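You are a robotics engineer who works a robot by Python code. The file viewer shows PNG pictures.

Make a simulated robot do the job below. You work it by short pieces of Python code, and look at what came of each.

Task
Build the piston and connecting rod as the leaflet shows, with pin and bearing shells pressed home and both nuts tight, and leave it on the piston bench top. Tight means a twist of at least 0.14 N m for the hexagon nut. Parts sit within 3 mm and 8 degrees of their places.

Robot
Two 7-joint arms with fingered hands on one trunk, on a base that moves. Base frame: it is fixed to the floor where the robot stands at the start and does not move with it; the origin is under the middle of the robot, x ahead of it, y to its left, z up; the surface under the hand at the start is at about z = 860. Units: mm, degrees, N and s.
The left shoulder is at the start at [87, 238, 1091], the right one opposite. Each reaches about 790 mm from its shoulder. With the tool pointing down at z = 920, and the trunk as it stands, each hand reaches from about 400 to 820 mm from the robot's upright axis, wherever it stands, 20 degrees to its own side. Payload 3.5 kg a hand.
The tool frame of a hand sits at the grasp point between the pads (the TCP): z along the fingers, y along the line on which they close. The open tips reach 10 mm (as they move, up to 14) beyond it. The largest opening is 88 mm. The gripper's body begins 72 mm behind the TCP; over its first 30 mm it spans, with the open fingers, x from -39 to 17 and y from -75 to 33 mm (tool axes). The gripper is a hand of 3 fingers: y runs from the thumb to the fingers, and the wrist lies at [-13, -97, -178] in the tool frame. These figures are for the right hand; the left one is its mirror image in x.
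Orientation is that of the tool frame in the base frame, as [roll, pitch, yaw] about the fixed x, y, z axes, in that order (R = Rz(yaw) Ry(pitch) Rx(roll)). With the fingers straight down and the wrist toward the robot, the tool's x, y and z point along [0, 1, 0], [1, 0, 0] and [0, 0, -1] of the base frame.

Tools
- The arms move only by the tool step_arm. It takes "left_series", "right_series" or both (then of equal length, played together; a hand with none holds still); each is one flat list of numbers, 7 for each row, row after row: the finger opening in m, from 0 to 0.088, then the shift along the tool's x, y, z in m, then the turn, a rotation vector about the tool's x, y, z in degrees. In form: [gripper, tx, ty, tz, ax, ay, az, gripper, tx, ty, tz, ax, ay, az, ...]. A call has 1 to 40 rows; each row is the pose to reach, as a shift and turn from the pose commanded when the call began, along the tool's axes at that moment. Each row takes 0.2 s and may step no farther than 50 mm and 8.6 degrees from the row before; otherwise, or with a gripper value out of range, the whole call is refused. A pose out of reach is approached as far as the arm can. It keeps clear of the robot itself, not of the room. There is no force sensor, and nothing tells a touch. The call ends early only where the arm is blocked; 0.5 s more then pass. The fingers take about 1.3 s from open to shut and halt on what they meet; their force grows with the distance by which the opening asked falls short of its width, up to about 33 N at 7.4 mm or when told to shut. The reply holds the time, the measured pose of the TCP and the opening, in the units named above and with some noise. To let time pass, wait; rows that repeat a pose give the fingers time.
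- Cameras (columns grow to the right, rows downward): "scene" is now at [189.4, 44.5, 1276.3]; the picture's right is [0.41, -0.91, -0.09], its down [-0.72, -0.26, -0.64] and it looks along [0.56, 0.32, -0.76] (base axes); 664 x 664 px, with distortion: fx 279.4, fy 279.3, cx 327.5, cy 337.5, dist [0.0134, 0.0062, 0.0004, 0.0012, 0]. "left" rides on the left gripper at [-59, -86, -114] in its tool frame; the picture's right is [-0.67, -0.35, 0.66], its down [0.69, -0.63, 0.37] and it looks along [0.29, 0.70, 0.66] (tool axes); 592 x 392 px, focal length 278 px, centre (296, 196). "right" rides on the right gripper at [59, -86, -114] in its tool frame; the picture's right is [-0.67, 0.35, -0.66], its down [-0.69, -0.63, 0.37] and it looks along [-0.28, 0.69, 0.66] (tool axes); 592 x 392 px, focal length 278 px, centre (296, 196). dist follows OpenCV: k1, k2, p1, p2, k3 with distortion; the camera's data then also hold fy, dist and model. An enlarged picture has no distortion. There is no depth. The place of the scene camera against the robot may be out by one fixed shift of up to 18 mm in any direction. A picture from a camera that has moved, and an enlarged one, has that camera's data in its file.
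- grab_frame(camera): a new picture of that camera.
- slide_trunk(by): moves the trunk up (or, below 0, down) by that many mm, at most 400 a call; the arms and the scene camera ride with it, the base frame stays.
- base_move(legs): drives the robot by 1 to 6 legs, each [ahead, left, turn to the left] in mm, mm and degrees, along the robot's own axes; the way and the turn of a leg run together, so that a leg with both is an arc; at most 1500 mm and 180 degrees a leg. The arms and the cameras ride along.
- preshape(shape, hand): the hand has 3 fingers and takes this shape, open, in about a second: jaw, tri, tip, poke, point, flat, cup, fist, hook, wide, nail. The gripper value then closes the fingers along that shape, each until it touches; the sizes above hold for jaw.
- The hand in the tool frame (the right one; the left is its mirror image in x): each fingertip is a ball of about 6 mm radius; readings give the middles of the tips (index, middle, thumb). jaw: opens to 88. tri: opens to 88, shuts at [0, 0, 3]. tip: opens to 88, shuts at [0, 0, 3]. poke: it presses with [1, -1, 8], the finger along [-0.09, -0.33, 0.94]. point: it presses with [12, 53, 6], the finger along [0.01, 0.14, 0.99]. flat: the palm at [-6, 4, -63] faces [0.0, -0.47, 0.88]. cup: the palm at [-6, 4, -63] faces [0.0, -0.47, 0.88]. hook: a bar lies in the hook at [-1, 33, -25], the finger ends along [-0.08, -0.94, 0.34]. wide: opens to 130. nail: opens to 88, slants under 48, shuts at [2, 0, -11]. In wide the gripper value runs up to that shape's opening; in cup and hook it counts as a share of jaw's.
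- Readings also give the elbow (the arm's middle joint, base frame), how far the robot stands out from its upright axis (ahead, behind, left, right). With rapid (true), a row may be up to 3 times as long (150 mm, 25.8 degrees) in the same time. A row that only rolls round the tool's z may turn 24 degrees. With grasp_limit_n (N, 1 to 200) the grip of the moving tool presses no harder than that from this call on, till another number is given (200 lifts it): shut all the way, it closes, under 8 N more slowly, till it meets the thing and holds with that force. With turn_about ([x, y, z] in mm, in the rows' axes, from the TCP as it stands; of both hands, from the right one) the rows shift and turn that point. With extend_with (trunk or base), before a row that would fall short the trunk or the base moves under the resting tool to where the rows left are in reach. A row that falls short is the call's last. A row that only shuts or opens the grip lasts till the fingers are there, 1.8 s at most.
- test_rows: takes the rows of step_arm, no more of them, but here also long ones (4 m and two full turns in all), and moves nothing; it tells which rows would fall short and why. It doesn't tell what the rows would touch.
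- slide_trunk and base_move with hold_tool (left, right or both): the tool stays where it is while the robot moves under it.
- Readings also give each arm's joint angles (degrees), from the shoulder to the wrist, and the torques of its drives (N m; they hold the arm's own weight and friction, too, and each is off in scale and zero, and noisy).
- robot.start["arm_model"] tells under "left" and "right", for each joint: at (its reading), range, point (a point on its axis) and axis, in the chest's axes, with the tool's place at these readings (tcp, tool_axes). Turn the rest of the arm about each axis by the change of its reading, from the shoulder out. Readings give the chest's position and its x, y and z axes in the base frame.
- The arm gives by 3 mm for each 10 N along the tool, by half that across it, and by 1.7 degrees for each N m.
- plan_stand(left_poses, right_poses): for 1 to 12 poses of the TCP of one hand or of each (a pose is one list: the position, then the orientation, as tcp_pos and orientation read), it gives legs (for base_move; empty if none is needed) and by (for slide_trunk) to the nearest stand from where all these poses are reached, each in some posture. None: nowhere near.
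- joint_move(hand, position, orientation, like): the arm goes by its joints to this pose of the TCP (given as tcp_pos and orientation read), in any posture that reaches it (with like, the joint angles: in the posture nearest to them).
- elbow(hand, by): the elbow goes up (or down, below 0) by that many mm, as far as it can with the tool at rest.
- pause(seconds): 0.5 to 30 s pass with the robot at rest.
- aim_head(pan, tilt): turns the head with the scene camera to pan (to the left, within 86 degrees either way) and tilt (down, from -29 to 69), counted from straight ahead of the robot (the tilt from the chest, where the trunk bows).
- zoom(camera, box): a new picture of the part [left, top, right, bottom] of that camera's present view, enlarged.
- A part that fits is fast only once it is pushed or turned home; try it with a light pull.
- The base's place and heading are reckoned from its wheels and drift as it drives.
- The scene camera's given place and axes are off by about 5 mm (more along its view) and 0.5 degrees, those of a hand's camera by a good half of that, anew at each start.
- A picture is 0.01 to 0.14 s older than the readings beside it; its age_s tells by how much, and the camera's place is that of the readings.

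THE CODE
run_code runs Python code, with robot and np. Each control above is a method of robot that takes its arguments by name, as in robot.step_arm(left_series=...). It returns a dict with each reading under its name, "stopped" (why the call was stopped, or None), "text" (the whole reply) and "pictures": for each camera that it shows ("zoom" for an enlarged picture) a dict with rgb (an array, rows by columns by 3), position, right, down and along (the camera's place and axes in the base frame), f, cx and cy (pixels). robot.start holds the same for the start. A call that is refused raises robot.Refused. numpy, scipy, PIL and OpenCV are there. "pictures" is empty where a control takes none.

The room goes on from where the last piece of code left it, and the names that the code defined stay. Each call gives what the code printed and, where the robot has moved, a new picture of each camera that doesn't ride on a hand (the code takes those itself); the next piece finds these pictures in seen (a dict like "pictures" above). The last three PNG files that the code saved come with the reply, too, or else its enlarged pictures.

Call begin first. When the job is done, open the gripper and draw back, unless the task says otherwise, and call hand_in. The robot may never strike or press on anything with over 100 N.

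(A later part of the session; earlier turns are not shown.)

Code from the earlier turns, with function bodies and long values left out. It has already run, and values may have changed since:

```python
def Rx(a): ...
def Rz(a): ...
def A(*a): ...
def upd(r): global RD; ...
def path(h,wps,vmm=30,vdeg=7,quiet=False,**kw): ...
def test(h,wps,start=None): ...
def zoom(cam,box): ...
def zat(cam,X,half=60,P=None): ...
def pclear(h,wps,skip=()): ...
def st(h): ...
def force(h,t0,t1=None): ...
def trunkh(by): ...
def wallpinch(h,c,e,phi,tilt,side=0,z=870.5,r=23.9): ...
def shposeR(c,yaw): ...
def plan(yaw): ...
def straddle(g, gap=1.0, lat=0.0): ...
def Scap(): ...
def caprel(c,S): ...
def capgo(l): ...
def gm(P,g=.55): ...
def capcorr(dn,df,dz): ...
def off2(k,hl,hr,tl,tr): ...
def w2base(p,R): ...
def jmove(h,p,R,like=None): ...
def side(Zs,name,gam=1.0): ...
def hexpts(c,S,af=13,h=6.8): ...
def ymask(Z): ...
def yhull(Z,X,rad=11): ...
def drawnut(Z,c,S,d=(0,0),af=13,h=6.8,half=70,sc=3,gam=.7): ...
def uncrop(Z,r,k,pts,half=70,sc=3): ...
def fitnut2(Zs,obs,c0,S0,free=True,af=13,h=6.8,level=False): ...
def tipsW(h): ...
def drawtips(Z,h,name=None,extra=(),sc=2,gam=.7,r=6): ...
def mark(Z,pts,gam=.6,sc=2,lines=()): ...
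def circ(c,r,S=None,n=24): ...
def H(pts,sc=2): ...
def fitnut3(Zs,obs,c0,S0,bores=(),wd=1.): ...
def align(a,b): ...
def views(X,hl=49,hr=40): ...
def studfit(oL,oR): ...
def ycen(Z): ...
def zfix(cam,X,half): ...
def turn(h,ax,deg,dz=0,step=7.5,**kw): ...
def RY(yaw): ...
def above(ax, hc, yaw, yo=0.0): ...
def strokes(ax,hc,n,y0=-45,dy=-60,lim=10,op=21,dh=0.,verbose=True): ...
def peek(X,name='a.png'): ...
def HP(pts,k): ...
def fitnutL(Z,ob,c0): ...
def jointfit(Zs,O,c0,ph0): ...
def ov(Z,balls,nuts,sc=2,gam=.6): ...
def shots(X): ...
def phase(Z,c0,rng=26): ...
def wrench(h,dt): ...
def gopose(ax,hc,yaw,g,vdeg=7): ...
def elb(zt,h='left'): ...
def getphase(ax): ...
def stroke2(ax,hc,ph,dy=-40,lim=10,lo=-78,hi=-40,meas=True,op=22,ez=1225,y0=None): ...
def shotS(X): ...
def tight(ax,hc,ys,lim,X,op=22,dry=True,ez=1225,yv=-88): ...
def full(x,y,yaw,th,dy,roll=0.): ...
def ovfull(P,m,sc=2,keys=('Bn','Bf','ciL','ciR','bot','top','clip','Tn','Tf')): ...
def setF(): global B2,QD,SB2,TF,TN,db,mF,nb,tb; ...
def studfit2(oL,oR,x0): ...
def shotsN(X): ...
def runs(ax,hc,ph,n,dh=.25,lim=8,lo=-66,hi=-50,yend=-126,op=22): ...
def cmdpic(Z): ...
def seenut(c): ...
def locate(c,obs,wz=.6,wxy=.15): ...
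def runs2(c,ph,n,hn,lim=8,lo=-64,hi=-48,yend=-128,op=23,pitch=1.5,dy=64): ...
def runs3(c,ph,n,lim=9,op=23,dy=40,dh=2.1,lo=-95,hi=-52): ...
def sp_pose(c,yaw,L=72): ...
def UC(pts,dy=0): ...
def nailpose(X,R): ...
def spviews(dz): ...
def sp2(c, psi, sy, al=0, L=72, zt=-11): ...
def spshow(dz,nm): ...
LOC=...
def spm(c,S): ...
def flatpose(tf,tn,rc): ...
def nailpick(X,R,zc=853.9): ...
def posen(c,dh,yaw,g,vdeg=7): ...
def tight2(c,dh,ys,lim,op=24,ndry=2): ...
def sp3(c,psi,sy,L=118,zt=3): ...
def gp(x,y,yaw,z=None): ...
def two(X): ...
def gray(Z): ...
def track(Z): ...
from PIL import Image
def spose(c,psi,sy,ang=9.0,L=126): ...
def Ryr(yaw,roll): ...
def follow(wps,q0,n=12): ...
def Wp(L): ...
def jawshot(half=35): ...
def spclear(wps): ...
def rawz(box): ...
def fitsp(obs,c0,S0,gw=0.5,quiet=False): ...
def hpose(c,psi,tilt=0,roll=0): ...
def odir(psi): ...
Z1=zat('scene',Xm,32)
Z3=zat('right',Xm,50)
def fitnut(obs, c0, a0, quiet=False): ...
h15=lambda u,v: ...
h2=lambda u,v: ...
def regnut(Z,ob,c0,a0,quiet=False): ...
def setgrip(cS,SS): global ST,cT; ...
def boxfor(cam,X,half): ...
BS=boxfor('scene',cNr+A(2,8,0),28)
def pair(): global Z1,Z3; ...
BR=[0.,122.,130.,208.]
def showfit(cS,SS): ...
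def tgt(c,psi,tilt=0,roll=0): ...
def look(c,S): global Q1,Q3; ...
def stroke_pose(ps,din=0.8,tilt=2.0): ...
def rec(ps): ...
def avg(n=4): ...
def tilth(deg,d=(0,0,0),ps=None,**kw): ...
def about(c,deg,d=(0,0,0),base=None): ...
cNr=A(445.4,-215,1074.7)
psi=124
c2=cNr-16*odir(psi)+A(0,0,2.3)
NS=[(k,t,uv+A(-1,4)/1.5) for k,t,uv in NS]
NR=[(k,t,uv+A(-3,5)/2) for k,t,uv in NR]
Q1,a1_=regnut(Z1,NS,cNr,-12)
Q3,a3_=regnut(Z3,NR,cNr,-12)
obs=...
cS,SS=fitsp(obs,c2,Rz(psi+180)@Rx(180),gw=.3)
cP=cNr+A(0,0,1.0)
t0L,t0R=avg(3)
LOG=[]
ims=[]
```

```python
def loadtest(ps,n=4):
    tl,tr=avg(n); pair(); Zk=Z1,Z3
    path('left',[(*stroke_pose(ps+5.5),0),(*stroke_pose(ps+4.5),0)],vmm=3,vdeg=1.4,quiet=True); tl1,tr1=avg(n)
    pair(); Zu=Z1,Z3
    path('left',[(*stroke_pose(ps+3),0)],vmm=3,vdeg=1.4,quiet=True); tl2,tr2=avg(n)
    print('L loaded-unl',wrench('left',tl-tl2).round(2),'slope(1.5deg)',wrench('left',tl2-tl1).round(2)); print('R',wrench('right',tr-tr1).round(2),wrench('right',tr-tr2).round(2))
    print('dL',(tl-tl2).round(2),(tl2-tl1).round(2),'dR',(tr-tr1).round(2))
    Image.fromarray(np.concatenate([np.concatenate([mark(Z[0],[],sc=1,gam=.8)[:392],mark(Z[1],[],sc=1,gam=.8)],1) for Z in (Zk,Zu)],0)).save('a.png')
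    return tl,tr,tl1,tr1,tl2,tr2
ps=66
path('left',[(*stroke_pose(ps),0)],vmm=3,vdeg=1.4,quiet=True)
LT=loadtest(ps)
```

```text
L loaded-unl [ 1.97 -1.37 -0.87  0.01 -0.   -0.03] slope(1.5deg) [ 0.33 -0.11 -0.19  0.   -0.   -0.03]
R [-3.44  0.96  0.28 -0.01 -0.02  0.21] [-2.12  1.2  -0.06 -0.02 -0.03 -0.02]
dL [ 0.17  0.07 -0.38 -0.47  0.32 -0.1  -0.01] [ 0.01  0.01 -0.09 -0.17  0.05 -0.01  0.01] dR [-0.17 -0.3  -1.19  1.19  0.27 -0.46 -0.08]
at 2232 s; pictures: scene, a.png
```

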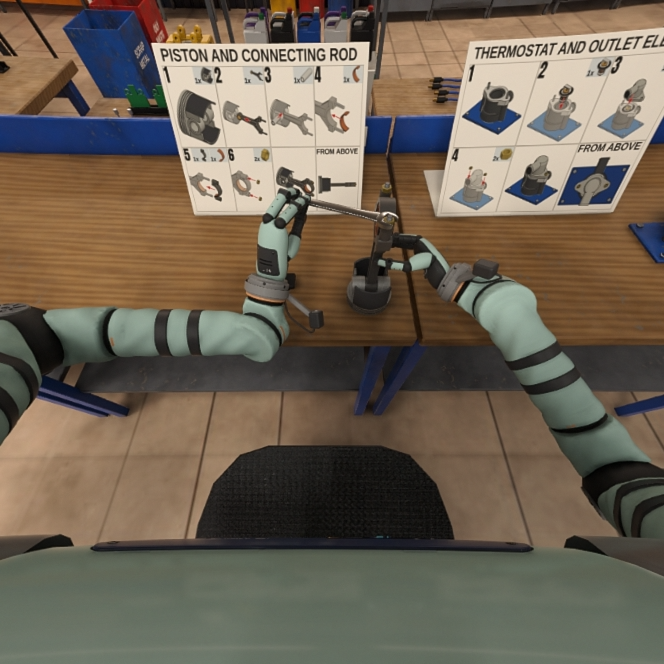

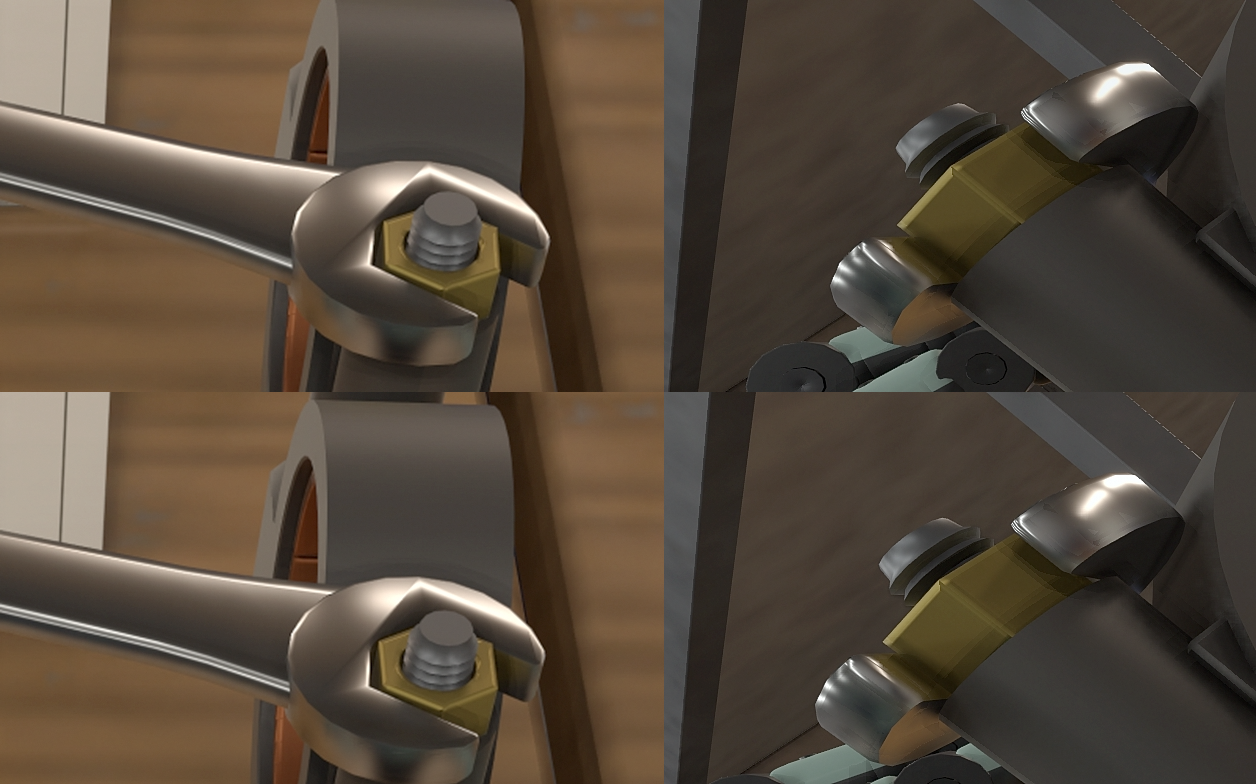

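```python
def loadtest(ps,n=4,back=7):
    tl,tr=avg(n); pair(); Zk=Z1,Z3
    path('left',[(*stroke_pose(ps+back),0),(*stroke_pose(ps+back-1),0)],vmm=3,vdeg=1.4,quiet=True); tl1,tr1=avg(n)
    pair(); Zu=Z1,Z3
    print('L loaded-unl',wrench('left',tl-tl1).round(2),'R',wrench('right',tr-tr1).round(2))
    print('dL',(tl-tl1).round(2),'dR',(tr-tr1).round(2))
    Image.fromarray(np.concatenate([np.concatenate([mark(Z[0],[],sc=1,gam=.8)[:392],mark(Z[1],[],sc=1,gam=.8)],1) for Z in (Zk,Zu)],0)).save('a.png')
    return tl,tr,tl1,tr1
ps=58.5
path('left',[(*stroke_pose(ps),0)],vmm=2.5,vdeg=1.1,quiet=True)
LT2=loadtest(ps,4,5.5); print(RD['left_fingertips'])
```

```text
L loaded-unl [ 1.3  -2.69 -1.12  0.01 -0.01 -0.02] R [-2.3   2.1   0.03 -0.01 -0.01  0.07]
dL [-0.   -0.73 -0.59 -0.39  0.13 -0.38  0.02] dR [ 0.01 -0.54 -1.23  1.01  0.17 -0.4  -0.06]
[[-6.4, 4.0, 2.8], [6.7, 6.1, 2.9], [-0.6, -6.3, 1.9]]
at 2240 s; pictures: scene, a.png
```

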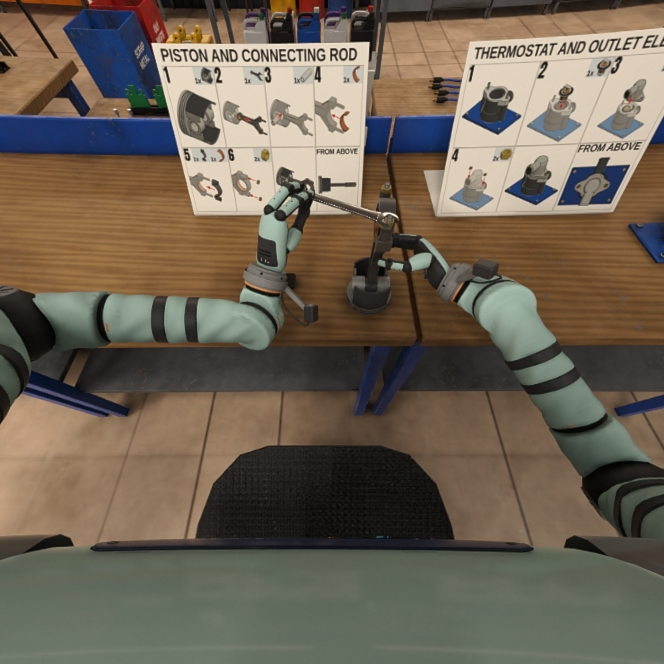

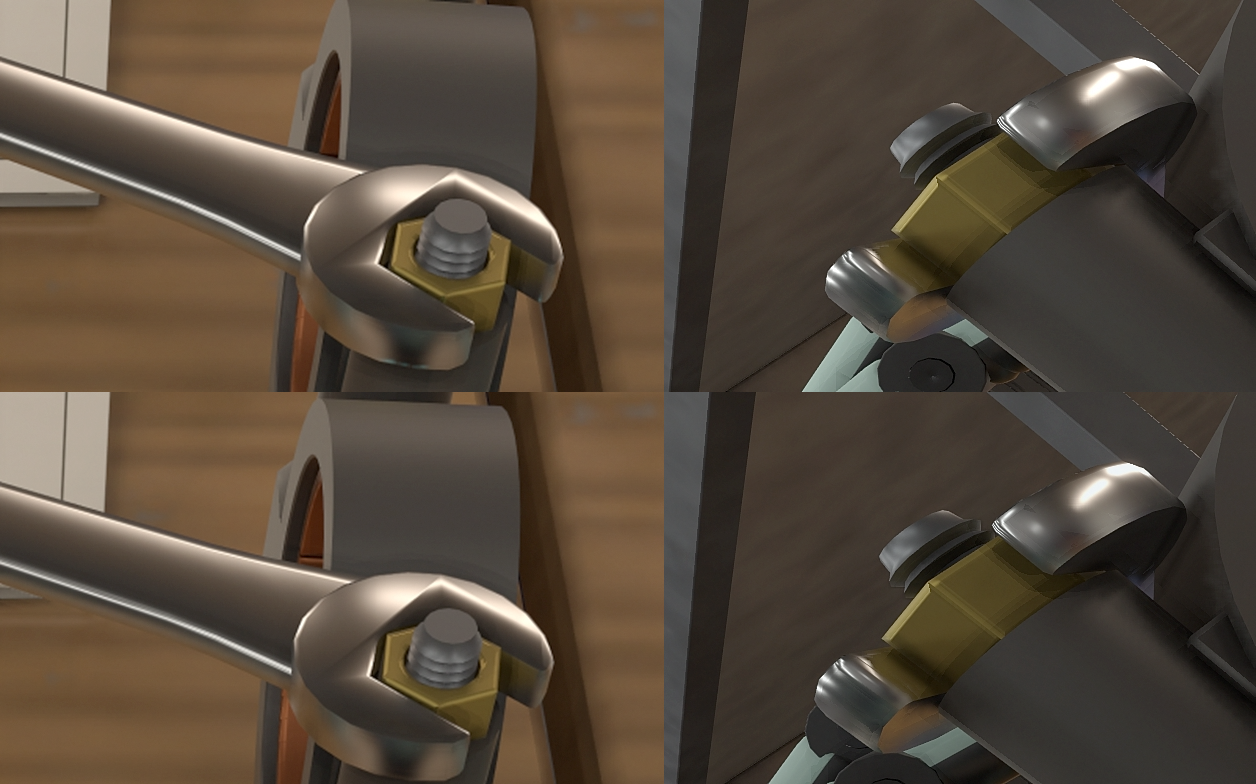

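```python
def liftoff(ps,dz=11,tilt=-3.5):
    def P_(a,din,f): return (*hpose(cP-din*odir(a)+A(0,0,f*(dz-126*np.sin(np.radians(tilt)))),a,f*tilt),0)
    path('left',[P_(ps,.8,.2),P_(ps+.8,.2,.5),P_(ps-.4,1.0,.8),P_(ps+.8,.0,1),P_(ps,.8,1),P_(ps+.8,0,1)],vmm=2.5,vdeg=1.2)
liftoff(63.0)
look(*tgt(cP+A(0,0,18),63.5))
```

```text
left p [ 498.96 -101.68 1089.08] z [ 0.86 -0.49  0.14] y [-0.01  0.25  0.97] open 0.2 err [-1.69  1.16  0.61] filt [-0.53  0.71  0.69] [-0.03 -0.08  0.13] q [59, 41, -80, 111, 70, 96, -76]
[[-7.9, 2.4, 3.5], [6.0, 5.3, 3.9], [-0.1, -7.3, 2.3]]
at 2243 s; pictures: scene, a.png, b.png
```

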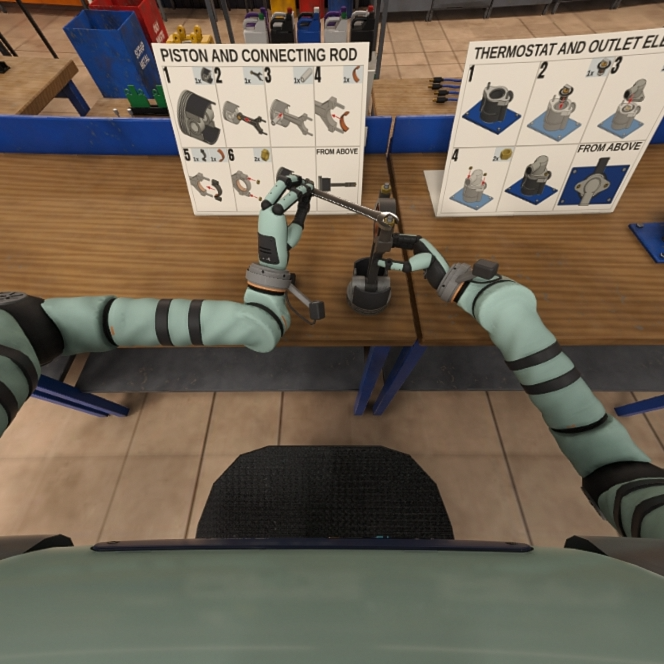

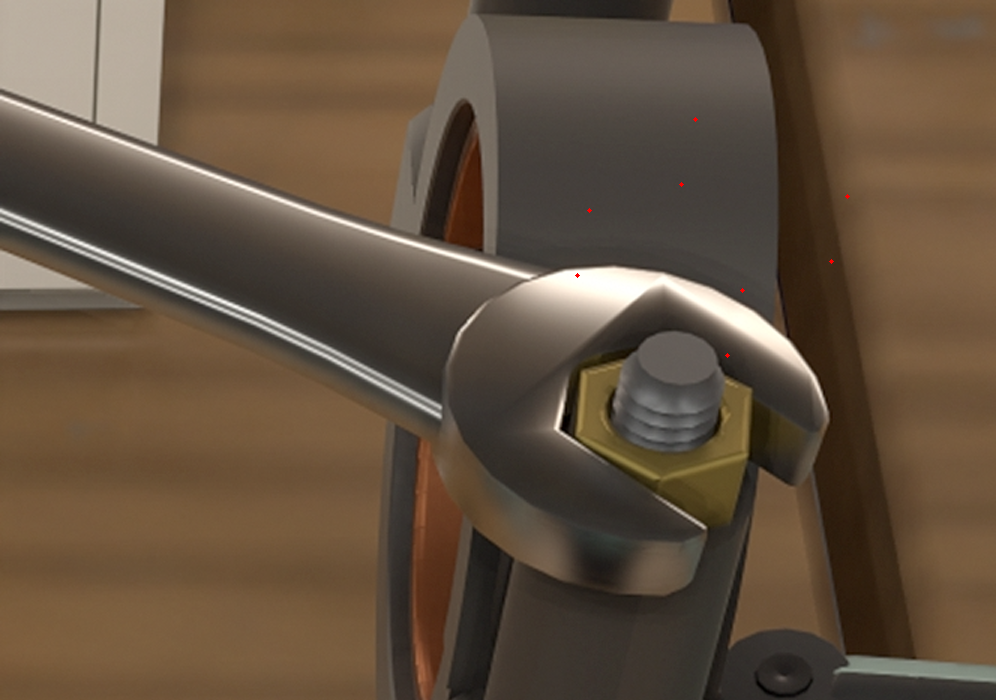

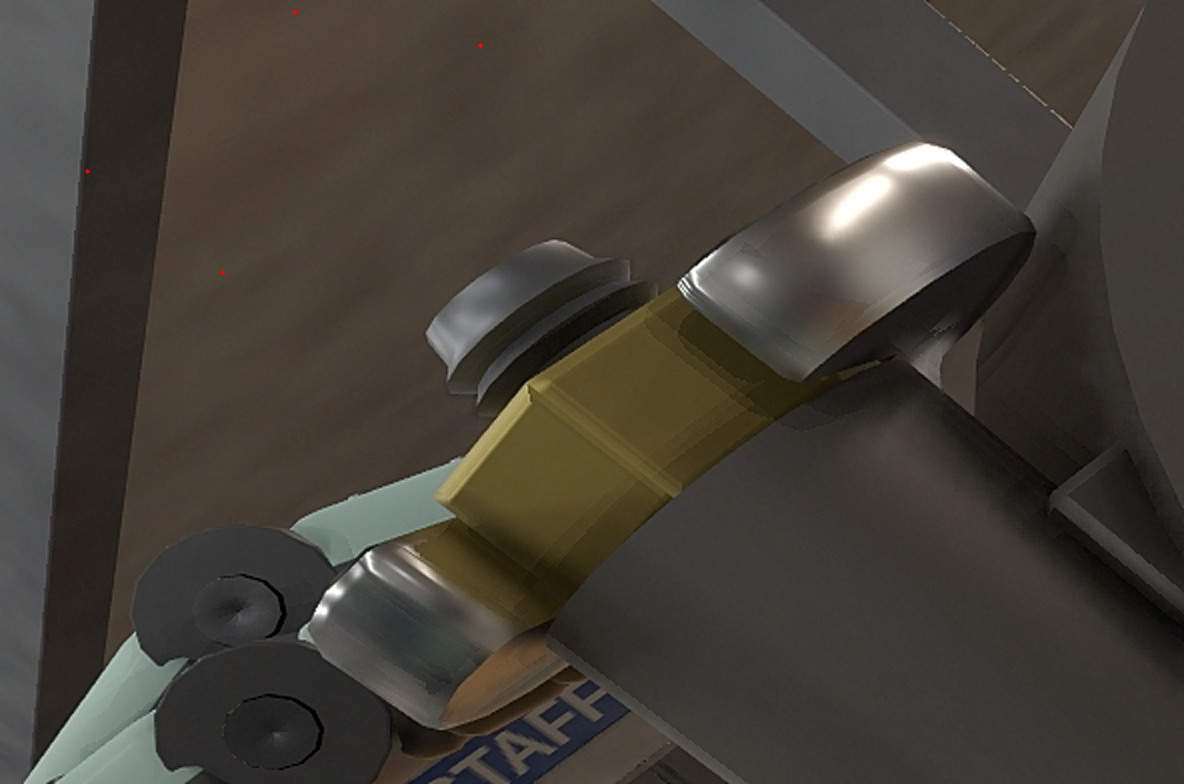

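```python
def P_(a,din,dz=11,tilt=-3.5): return (*hpose(cP-din*odir(a)+A(0,0,dz-126*np.sin(np.radians(tilt))),a,tilt),0)
path('left',[P_(65,1.5),P_(66.2,2.2,12,-4.5),P_(65,1.2,12,-4.5),P_(66.2,2.0,12,-4.5)],vmm=2,vdeg=1)
look(*tgt(cP+A(0,0,18),66))
```

```text
left p [ 495.52  -98.04 1090.16] z [ 0.88 -0.45  0.13] y [-0.01  0.26  0.96] open 0.9 err [-0.18  0.77  0.9 ] filt [-0.41  0.73  0.76] [0.11 0.17 0.19] q [58, 40, -79, 112, 70, 98, -80]
[[-9.1, 4.0, 2.5], [8.3, 4.8, 3.2], [-1.1, -6.8, 2.1]]
at 2245 s; pictures: scene, a.png, b.png
```

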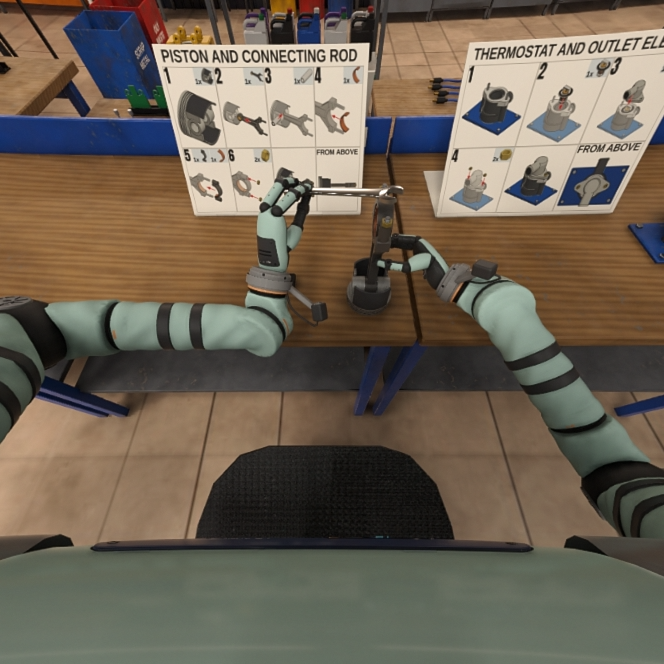

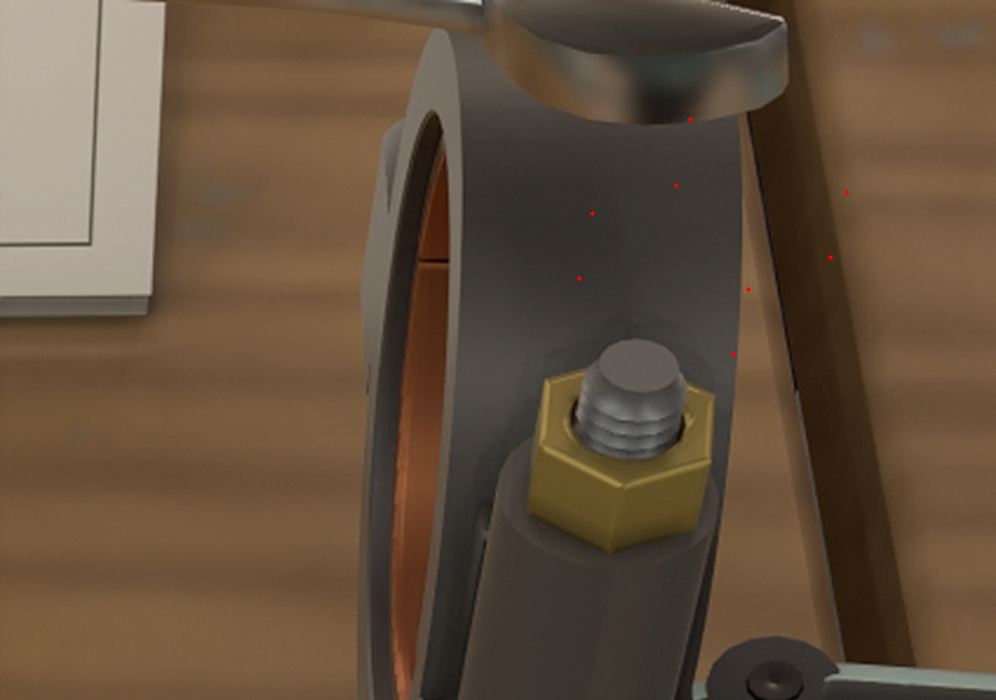

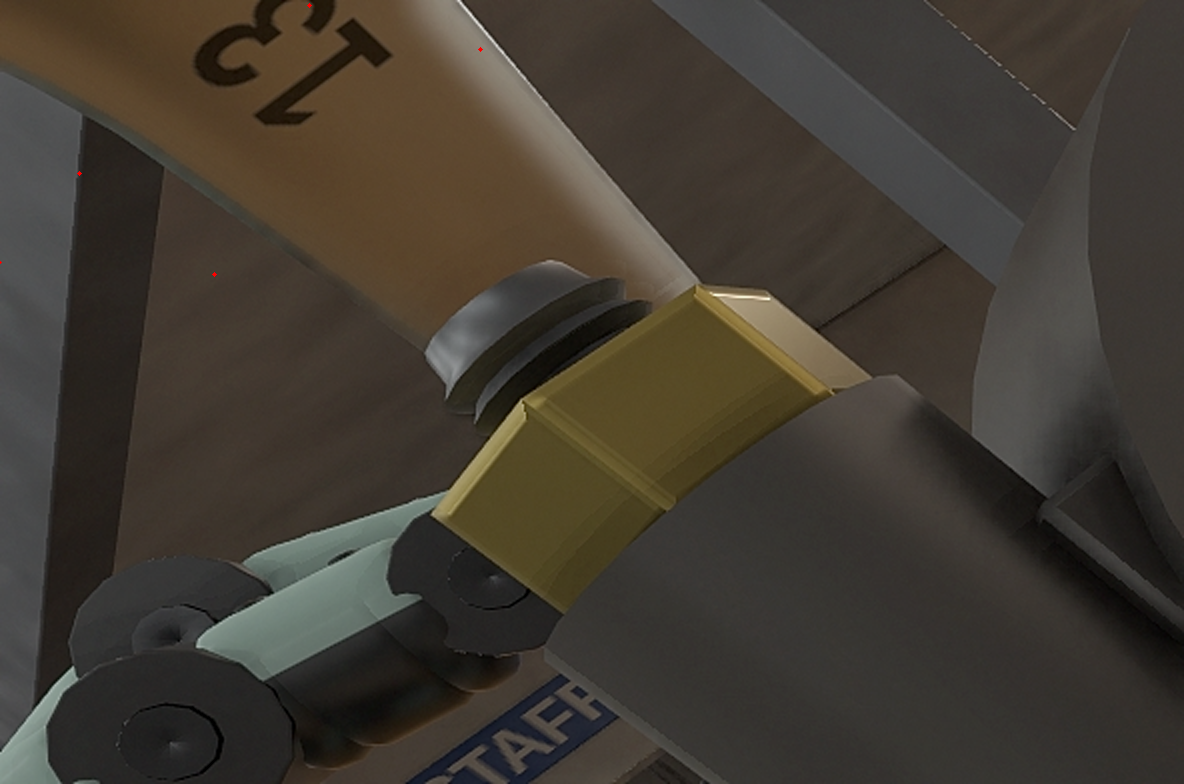

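```python
NS=[(2,1,h15(540,446)),(3,1,h15(622,488)),(4,1,h15(710,462)),(3,0,h15(610,551)),(2,0,h15(529,511)),(4,0,h15(695,530))]
NR=[(3,1,h2(433,513)),(4,1,h2(525,403)),(5,1,h2(698,285)),(6,1,h2(770,290)),(4,0,h2(675,506)),(5,0,h2(835,392))]
Q1,a1_=regnut(Z1,NS,cNr,-10); Q3,a3_=regnut(Z3,NR,cNr,-10)
Z4=zoom('left',[280,215,380,281])
ZA=zat('scene',A(485,-212,1090),32); ZB=zoom('right',[0,40,230,192])
Image.fromarray(mark(ZA,[],sc=1.5,gam=.8)).save('a.png'); Image.fromarray(mark(ZB,[],sc=2,gam=.8)).save('b.png'); Image.fromarray(mark(Z4,[],sc=1.5,gam=.6)).save('c.png')
```

```text
reg rms 0.12 shift [0.1 4.5] corner dir -9.6
reg rms 0.15 shift [-0.1  1.9] corner dir -9.1
at 2245 s; pictures: a.png, b.png, c.png
```

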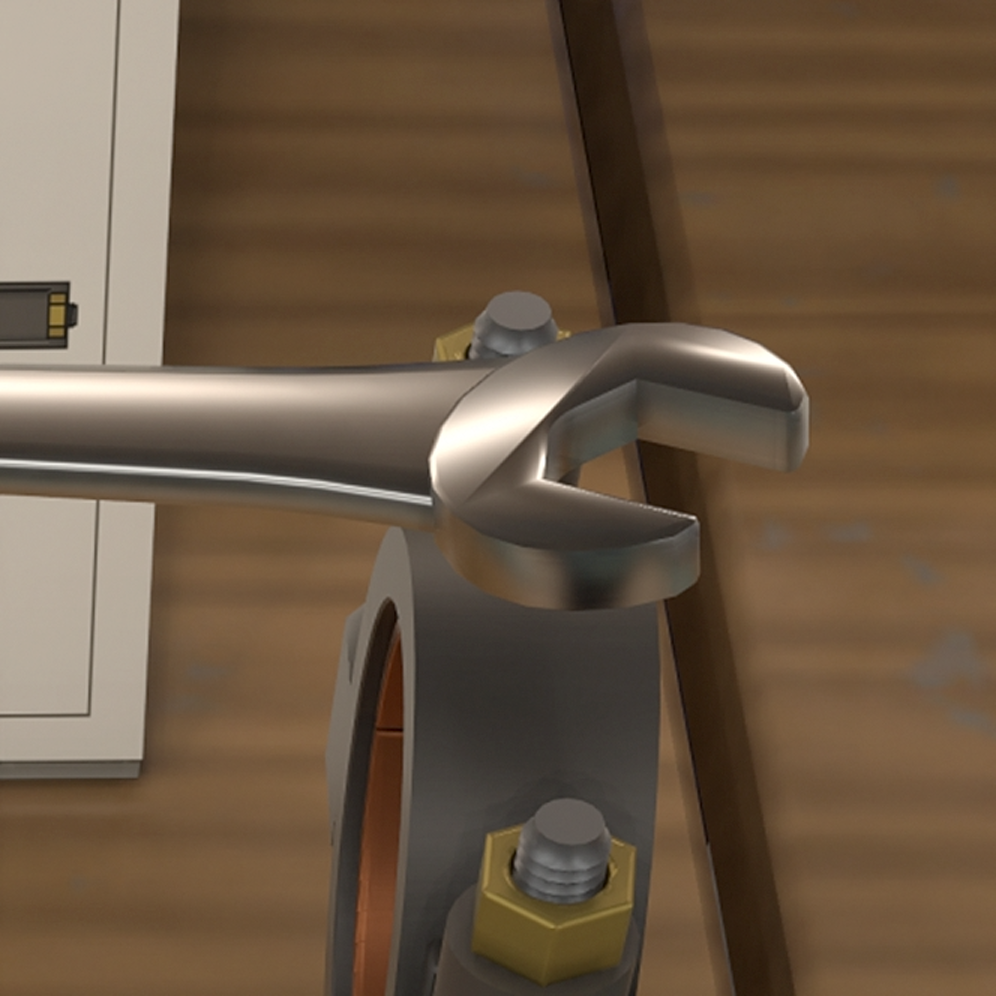

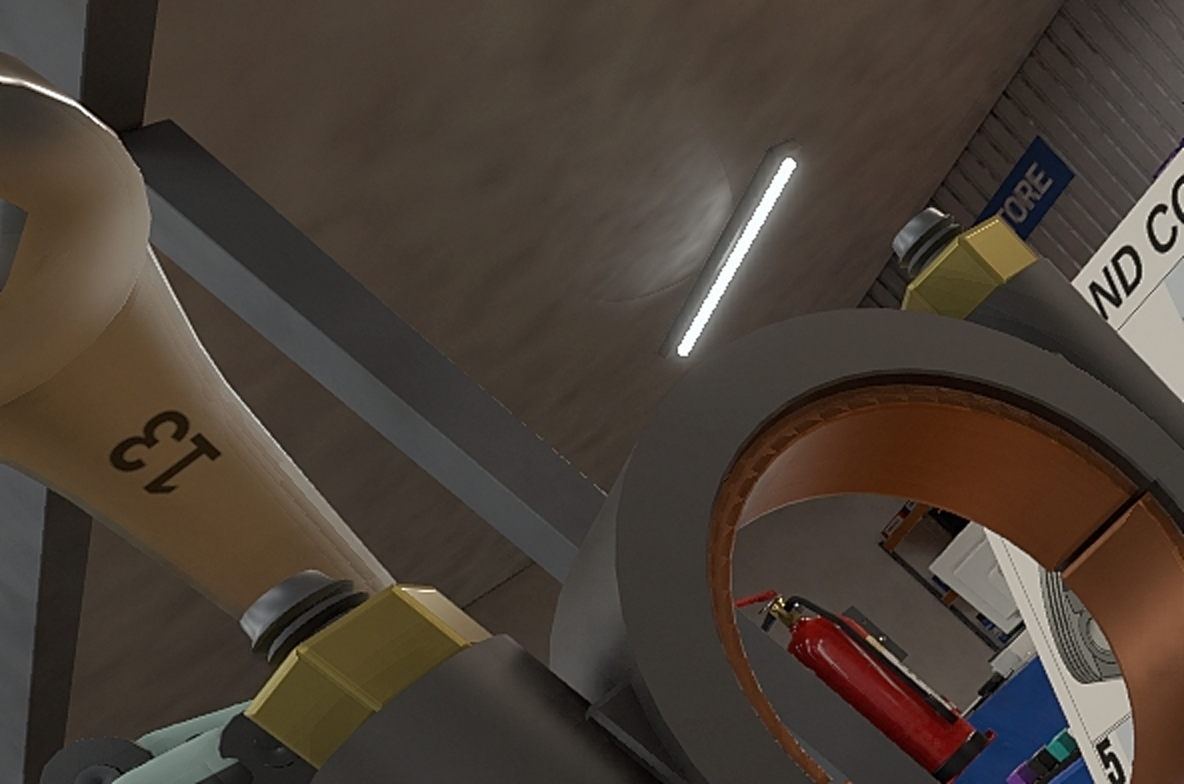

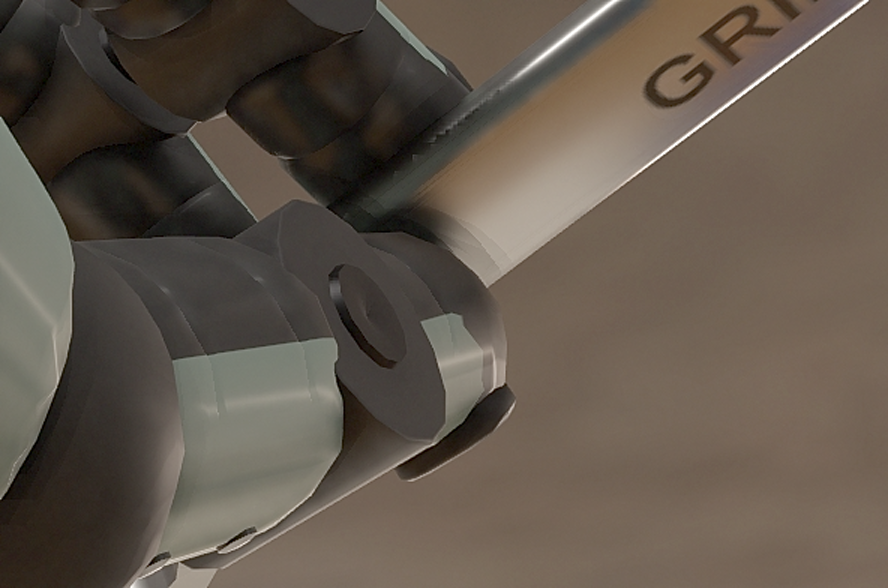

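```python
QA=dict(ZA); QA['position']=ZA['position']+(Q1['position']-Z1['position'])
obs=[(QA,'cnb',h15(541,479)),(QA,'cfb',h15(638,380)),(QA,'tnb',h15(696,518)),(QA,'cf',h15(634,438)),(QA,'tf',h15(788,470)),(QA,'tfb',h15(795,410))]
QB=dict(ZB); QB['position']=ZB['position']+(Q3['position']-Z3['position'])
obs+=[(QB,'cf',h2(28,210))]
cS,SS=fitsp(obs,cNr+A(0,0,38),Rz(66+180)@Rx(180),gw=.3); print((cS-cNr).round(1)); setgrip(cS,SS)
nearstate=dict(c=cNr.copy(),BS=BS,BR=BR,NS=NS,NR=NR,a=-9.3)
cNr=A(517,-216.2,1074.7); psi=80.3
c2=cNr-24*odir(psi)+A(0,0,12)
wps=[(*hpose(A(485,-195,1105),72),0),(*hpose(c2,psi),0)]
print(pclear('left',wps),test('left',wps+[(*hpose(cNr,psi),0),(*hpose(cNr,50),0),(*hpose(cNr,20),0)]),pclear('left',wps+[(*hpose(cNr,psi),0),(*hpose(cNr,50),0),(*hpose(cNr,20),0)]))
```

```text
rms 0.25 c [ 447.8 -214.8 1114.2] shank [-0.38 -0.91  0.2 ] normal [-0.01 -0.21 -0.98] in tool [-127.5   -6.9   13.6] grip err [-0.5 -1.9  0.4]
[ 2.4  0.2 39.5]
(70.2, 'table') every row is in reach
left fingertips at the last pose, as now bent (base frame): [[632.0, 169.0, 1080.0], [648.0, 176.0, 1080.0], [638.0, 172.0, 1068.0]] (36.2, 'holder')
at 2245 s; pictures: scene
```

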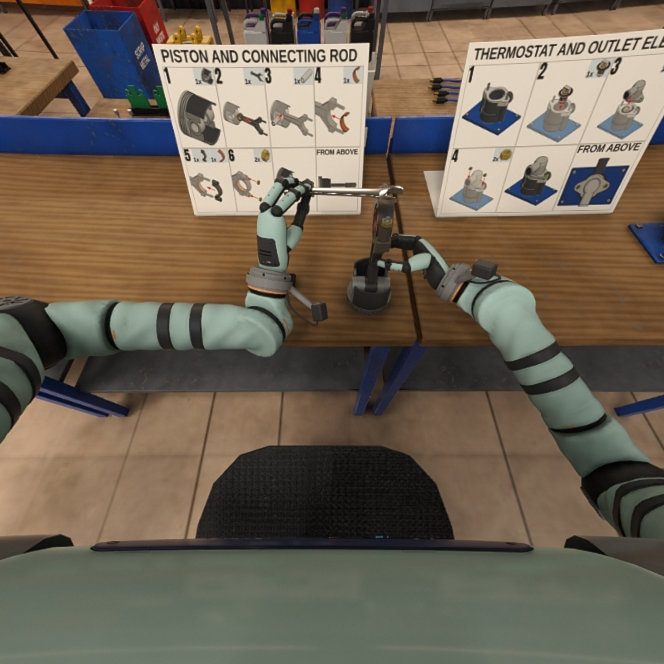

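```python
wps=[(*hpose(A(462,-188,1112),68),0),(*hpose(A(515,-185,1100),77),0),(*hpose(c2,psi),0)]
print(pclear('left',wps)); path('left',wps,vmm=9,vdeg=3)
BS=boxfor('scene',cNr+A(4,8,4),26); BR=[130.,58.,230.,124.]; pair()
Image.fromarray(mark(Z1,[cNr,c2],sc=1.5,gam=.8)).save('a.png'); Image.fromarray(mark(Z3,[cNr,c2],sc=2,gam=.8)).save('b.png')
Z2=zat('left',c2,50); Image.fromarray(mark(Z2,[cNr,c2],sc=2,gam=.8)).save('c.png')
```

```text
(72.0, 'piston')
left p [ 549.    -69.52 1086.83] z [ 0.96 -0.27  0.05] y [-0.03  0.05  1.  ] open 0.4 err [ 0.77 -1.6  -0.49] filt [ 0.64 -1.35 -0.36] [ 0.27  0.13 -0.04] q [62, 44, -78, 108, 79, 95, -90]
at 2247 s; pictures: scene, a.png, b.png, c.png
```

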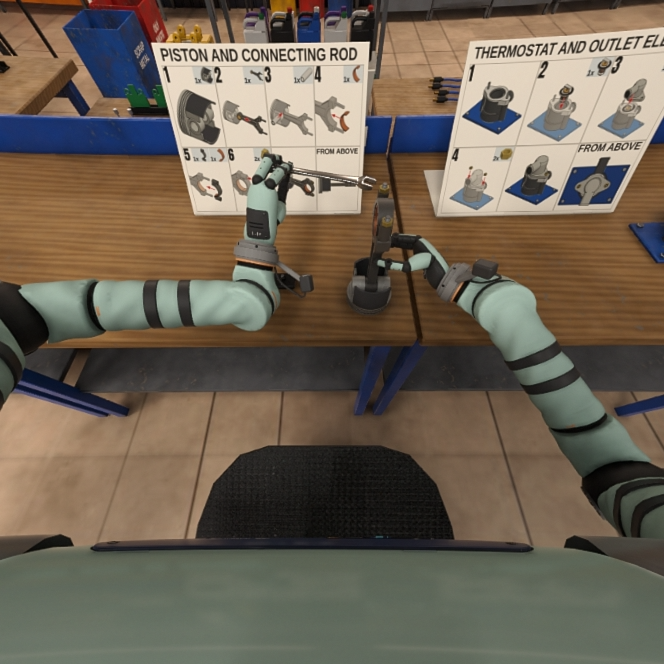

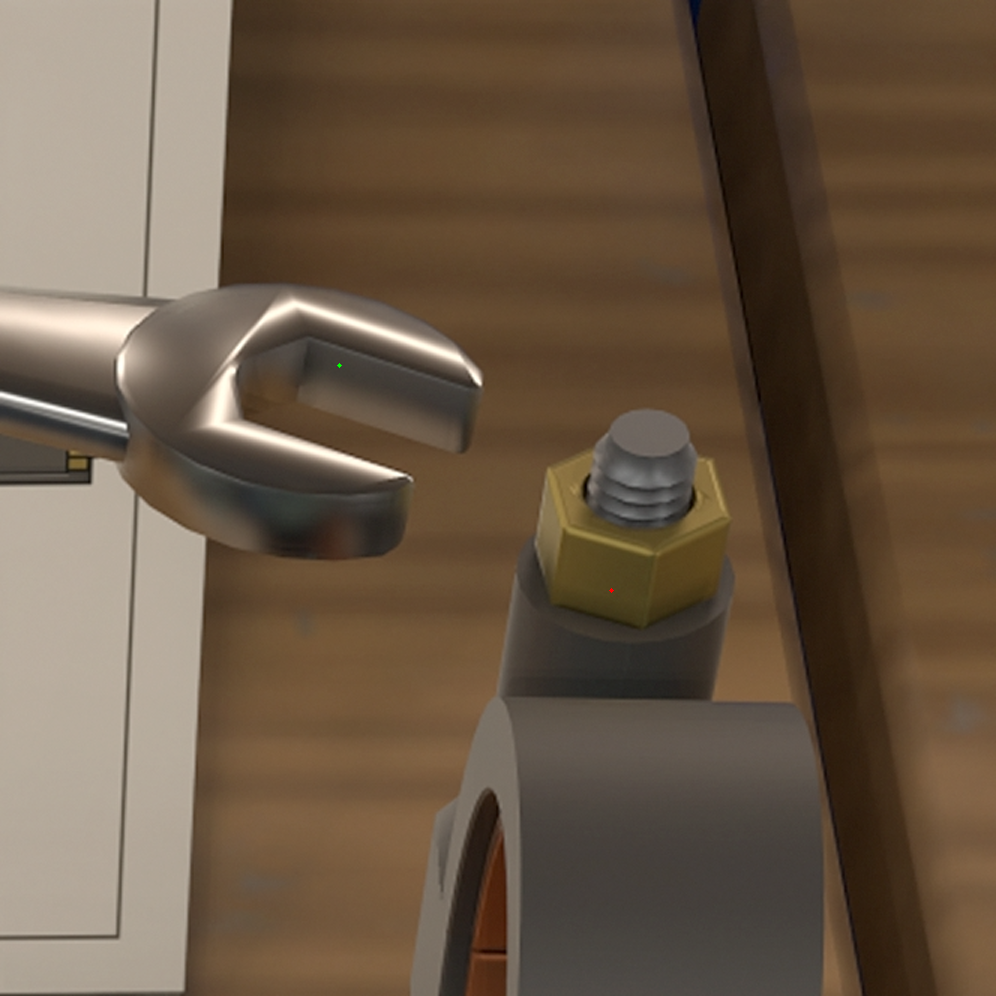

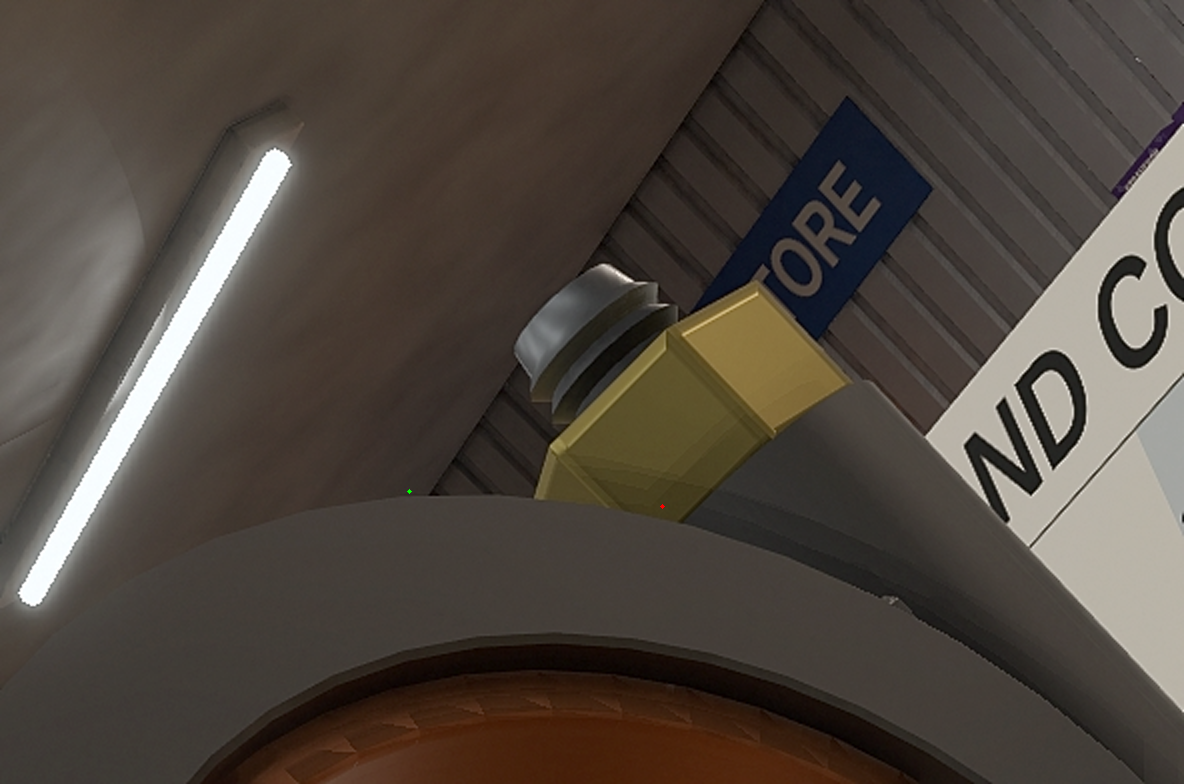

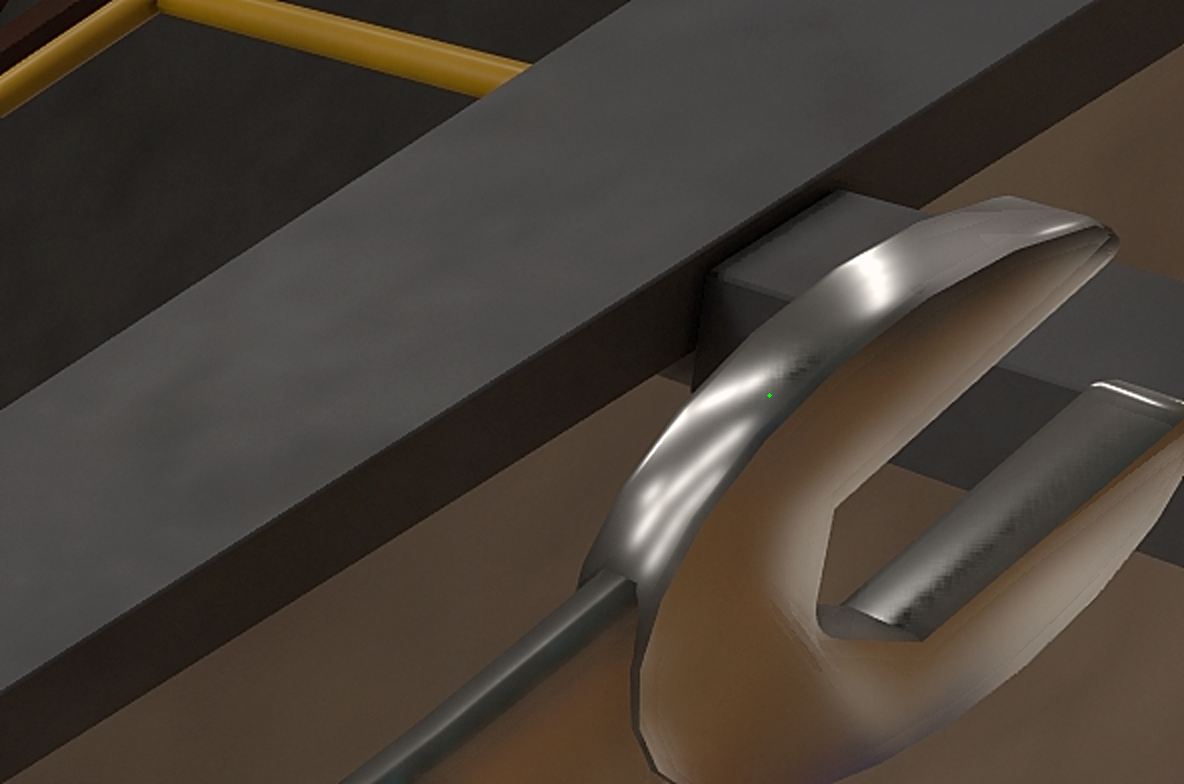

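```python
cNr=A(517.3,-216.5,1074.3)
NS=[(1,1,h15(548,468)),(2,1,h15(561,526)),(3,1,h15(655,553)),(4,1,h15(729,519)),(5,1,h15(714,459)),(2,0,h15(552,600)),(3,0,h15(643,628))]
NR=[(3,1,h2(552,446)),(4,1,h2(668,332)),(5,1,h2(758,280)),(4,0,h2(775,434)),(5,0,h2(851,380))]
Q1,a1_=regnut(Z1,NS,cNr,5); Q3,a3_=regnut(Z3,NR,cNr,5)
obs=[(Q1,'cnb',h15(240,420)),(Q1,'cfb',h15(307,338)),(Q1,'tnb',h15(412,478)),(Q1,'cf',h15(298,398)),(Q1,'tf',h15(463,452)),(Q1,'tfb',h15(478,388))]
obl=[(Z2,'cn',h2(834,510)),(Z2,'tn',h2(1112,245)),(Z2,'cf',h2(922,640)),(Z2,'cfb',h2(845,605)),(Z2,'tfb',h2(1093,384))]
fitsp(obl,c2,Rz(psi+180)@Rx(180),gw=.3)
cS,SS=fitsp(obs+obl,c2,Rz(psi+180)@Rx(180),gw=.3); showfit(cS,SS); print((cS-c2).round(1))
```

```text
reg rms 0.11 shift [-1.4  4.8] corner dir 3.3
reg rms 0.19 shift [-1.   3.1] corner dir 3.3
rms 0.18 c [ 527.5 -192.4 1076.7] shank [-0.18 -0.98 -0.07] normal [-0.1   0.09 -0.99] in tool [-123.7  -15.1   12.1] grip err [0.6 1.2 0.1]
rms 0.31 c [ 527.5 -192.7 1076.6] shank [-0.18 -0.98 -0.07] normal [-0.06  0.08 -0.99] in tool [-123.9  -15.1   12.1] grip err [ 1.1  0.8 -0.2]
rel [10.2 23.8  2.3] psi 79.4 pitch -4.0 roll 4.0
[  0.4   1.7 -10.1]
at 2247 s; pictures: a.png
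```

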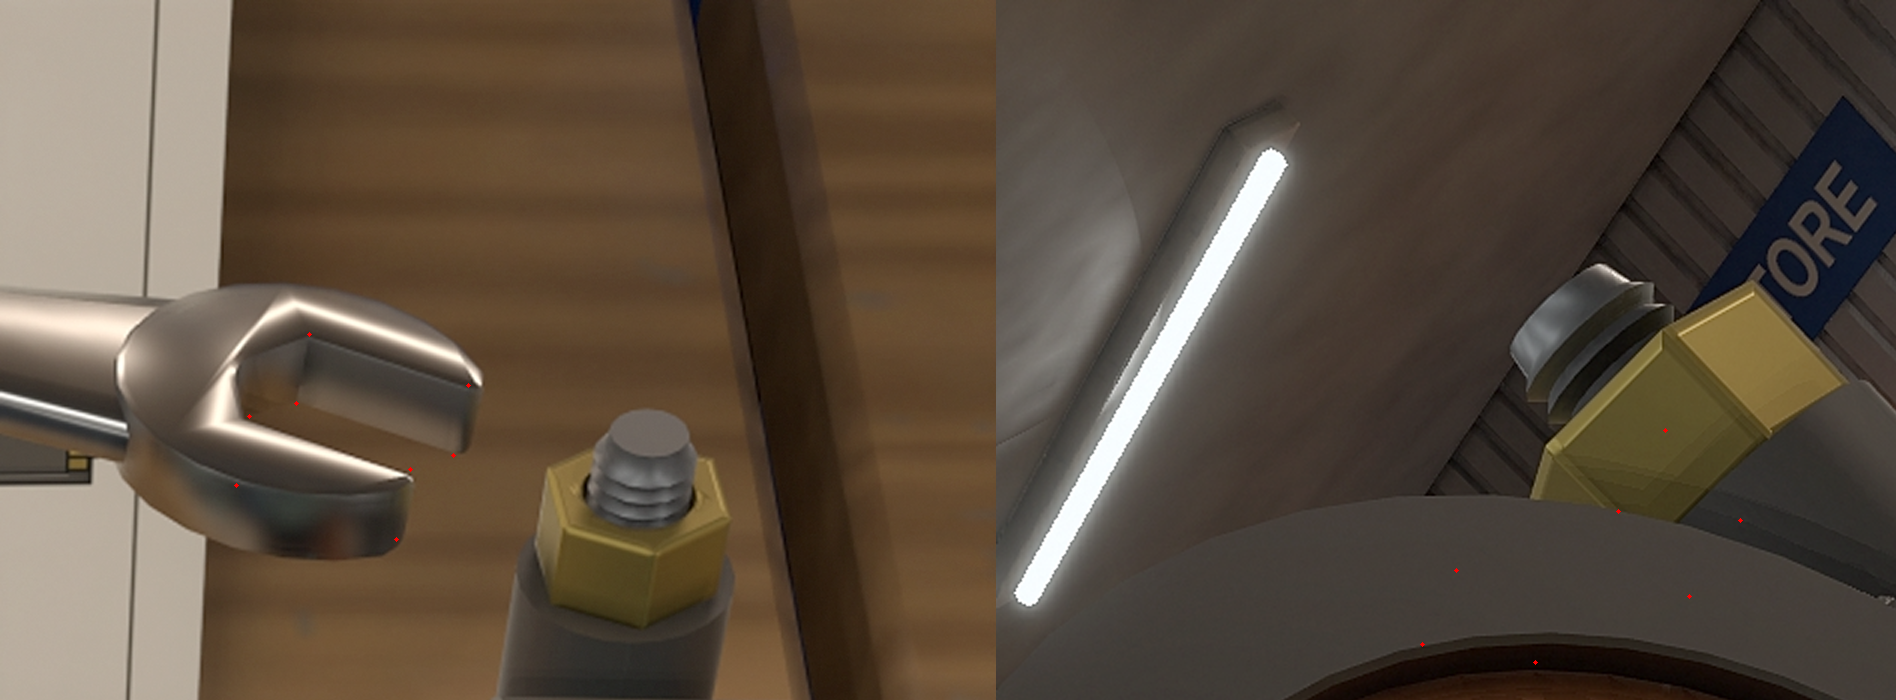

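```python
setgrip(cS,SS); psi=78.5; A0=3.3
def look(c,S):
    global Q1,Q3,Z2
    pair(); Q1,_=regnut(Z1,NS,cNr,A0,1); Q3,_=regnut(Z3,NR,cNr,A0,1); Z2=zoom('left',[492,50,592,116])
    m=spm(c,S); P_=np.array([m[k] for k in LOC if k[0]!='r'])
    Image.fromarray(mark(Q1,[P_],sc=1.5,gam=.8)[:800]).save('a.png'); Image.fromarray(mark(Q3,[P_],sc=2,gam=.8)).save('b.png'); Image.fromarray(mark(Z2,[P_],sc=2,gam=.8)).save('c.png'); print(RD['left_fingertips'])
c2=cNr-16*odir(psi)+A(0,0,2.3)
path('left',[(*hpose(c2,psi),0)],vmm=4,vdeg=2)
look(*tgt(c2,psi))
```

```text
left p [ 547.64  -78.45 1077.79] z [ 0.95 -0.28  0.12] y [-0.08  0.13  0.99] open 0.4 err [ 0.15 -0.41 -0.33] filt [ 0.39 -0.85 -0.34] [0.2  0.4  0.16] q [59, 39, -78, 102, 72, 99, -86]
[[-7.7, 3.9, 3.4], [7.5, 5.1, 2.7], [-0.8, -7.1, 2.7]]
at 2249 s; pictures: scene, a.png, b.png, c.png
```

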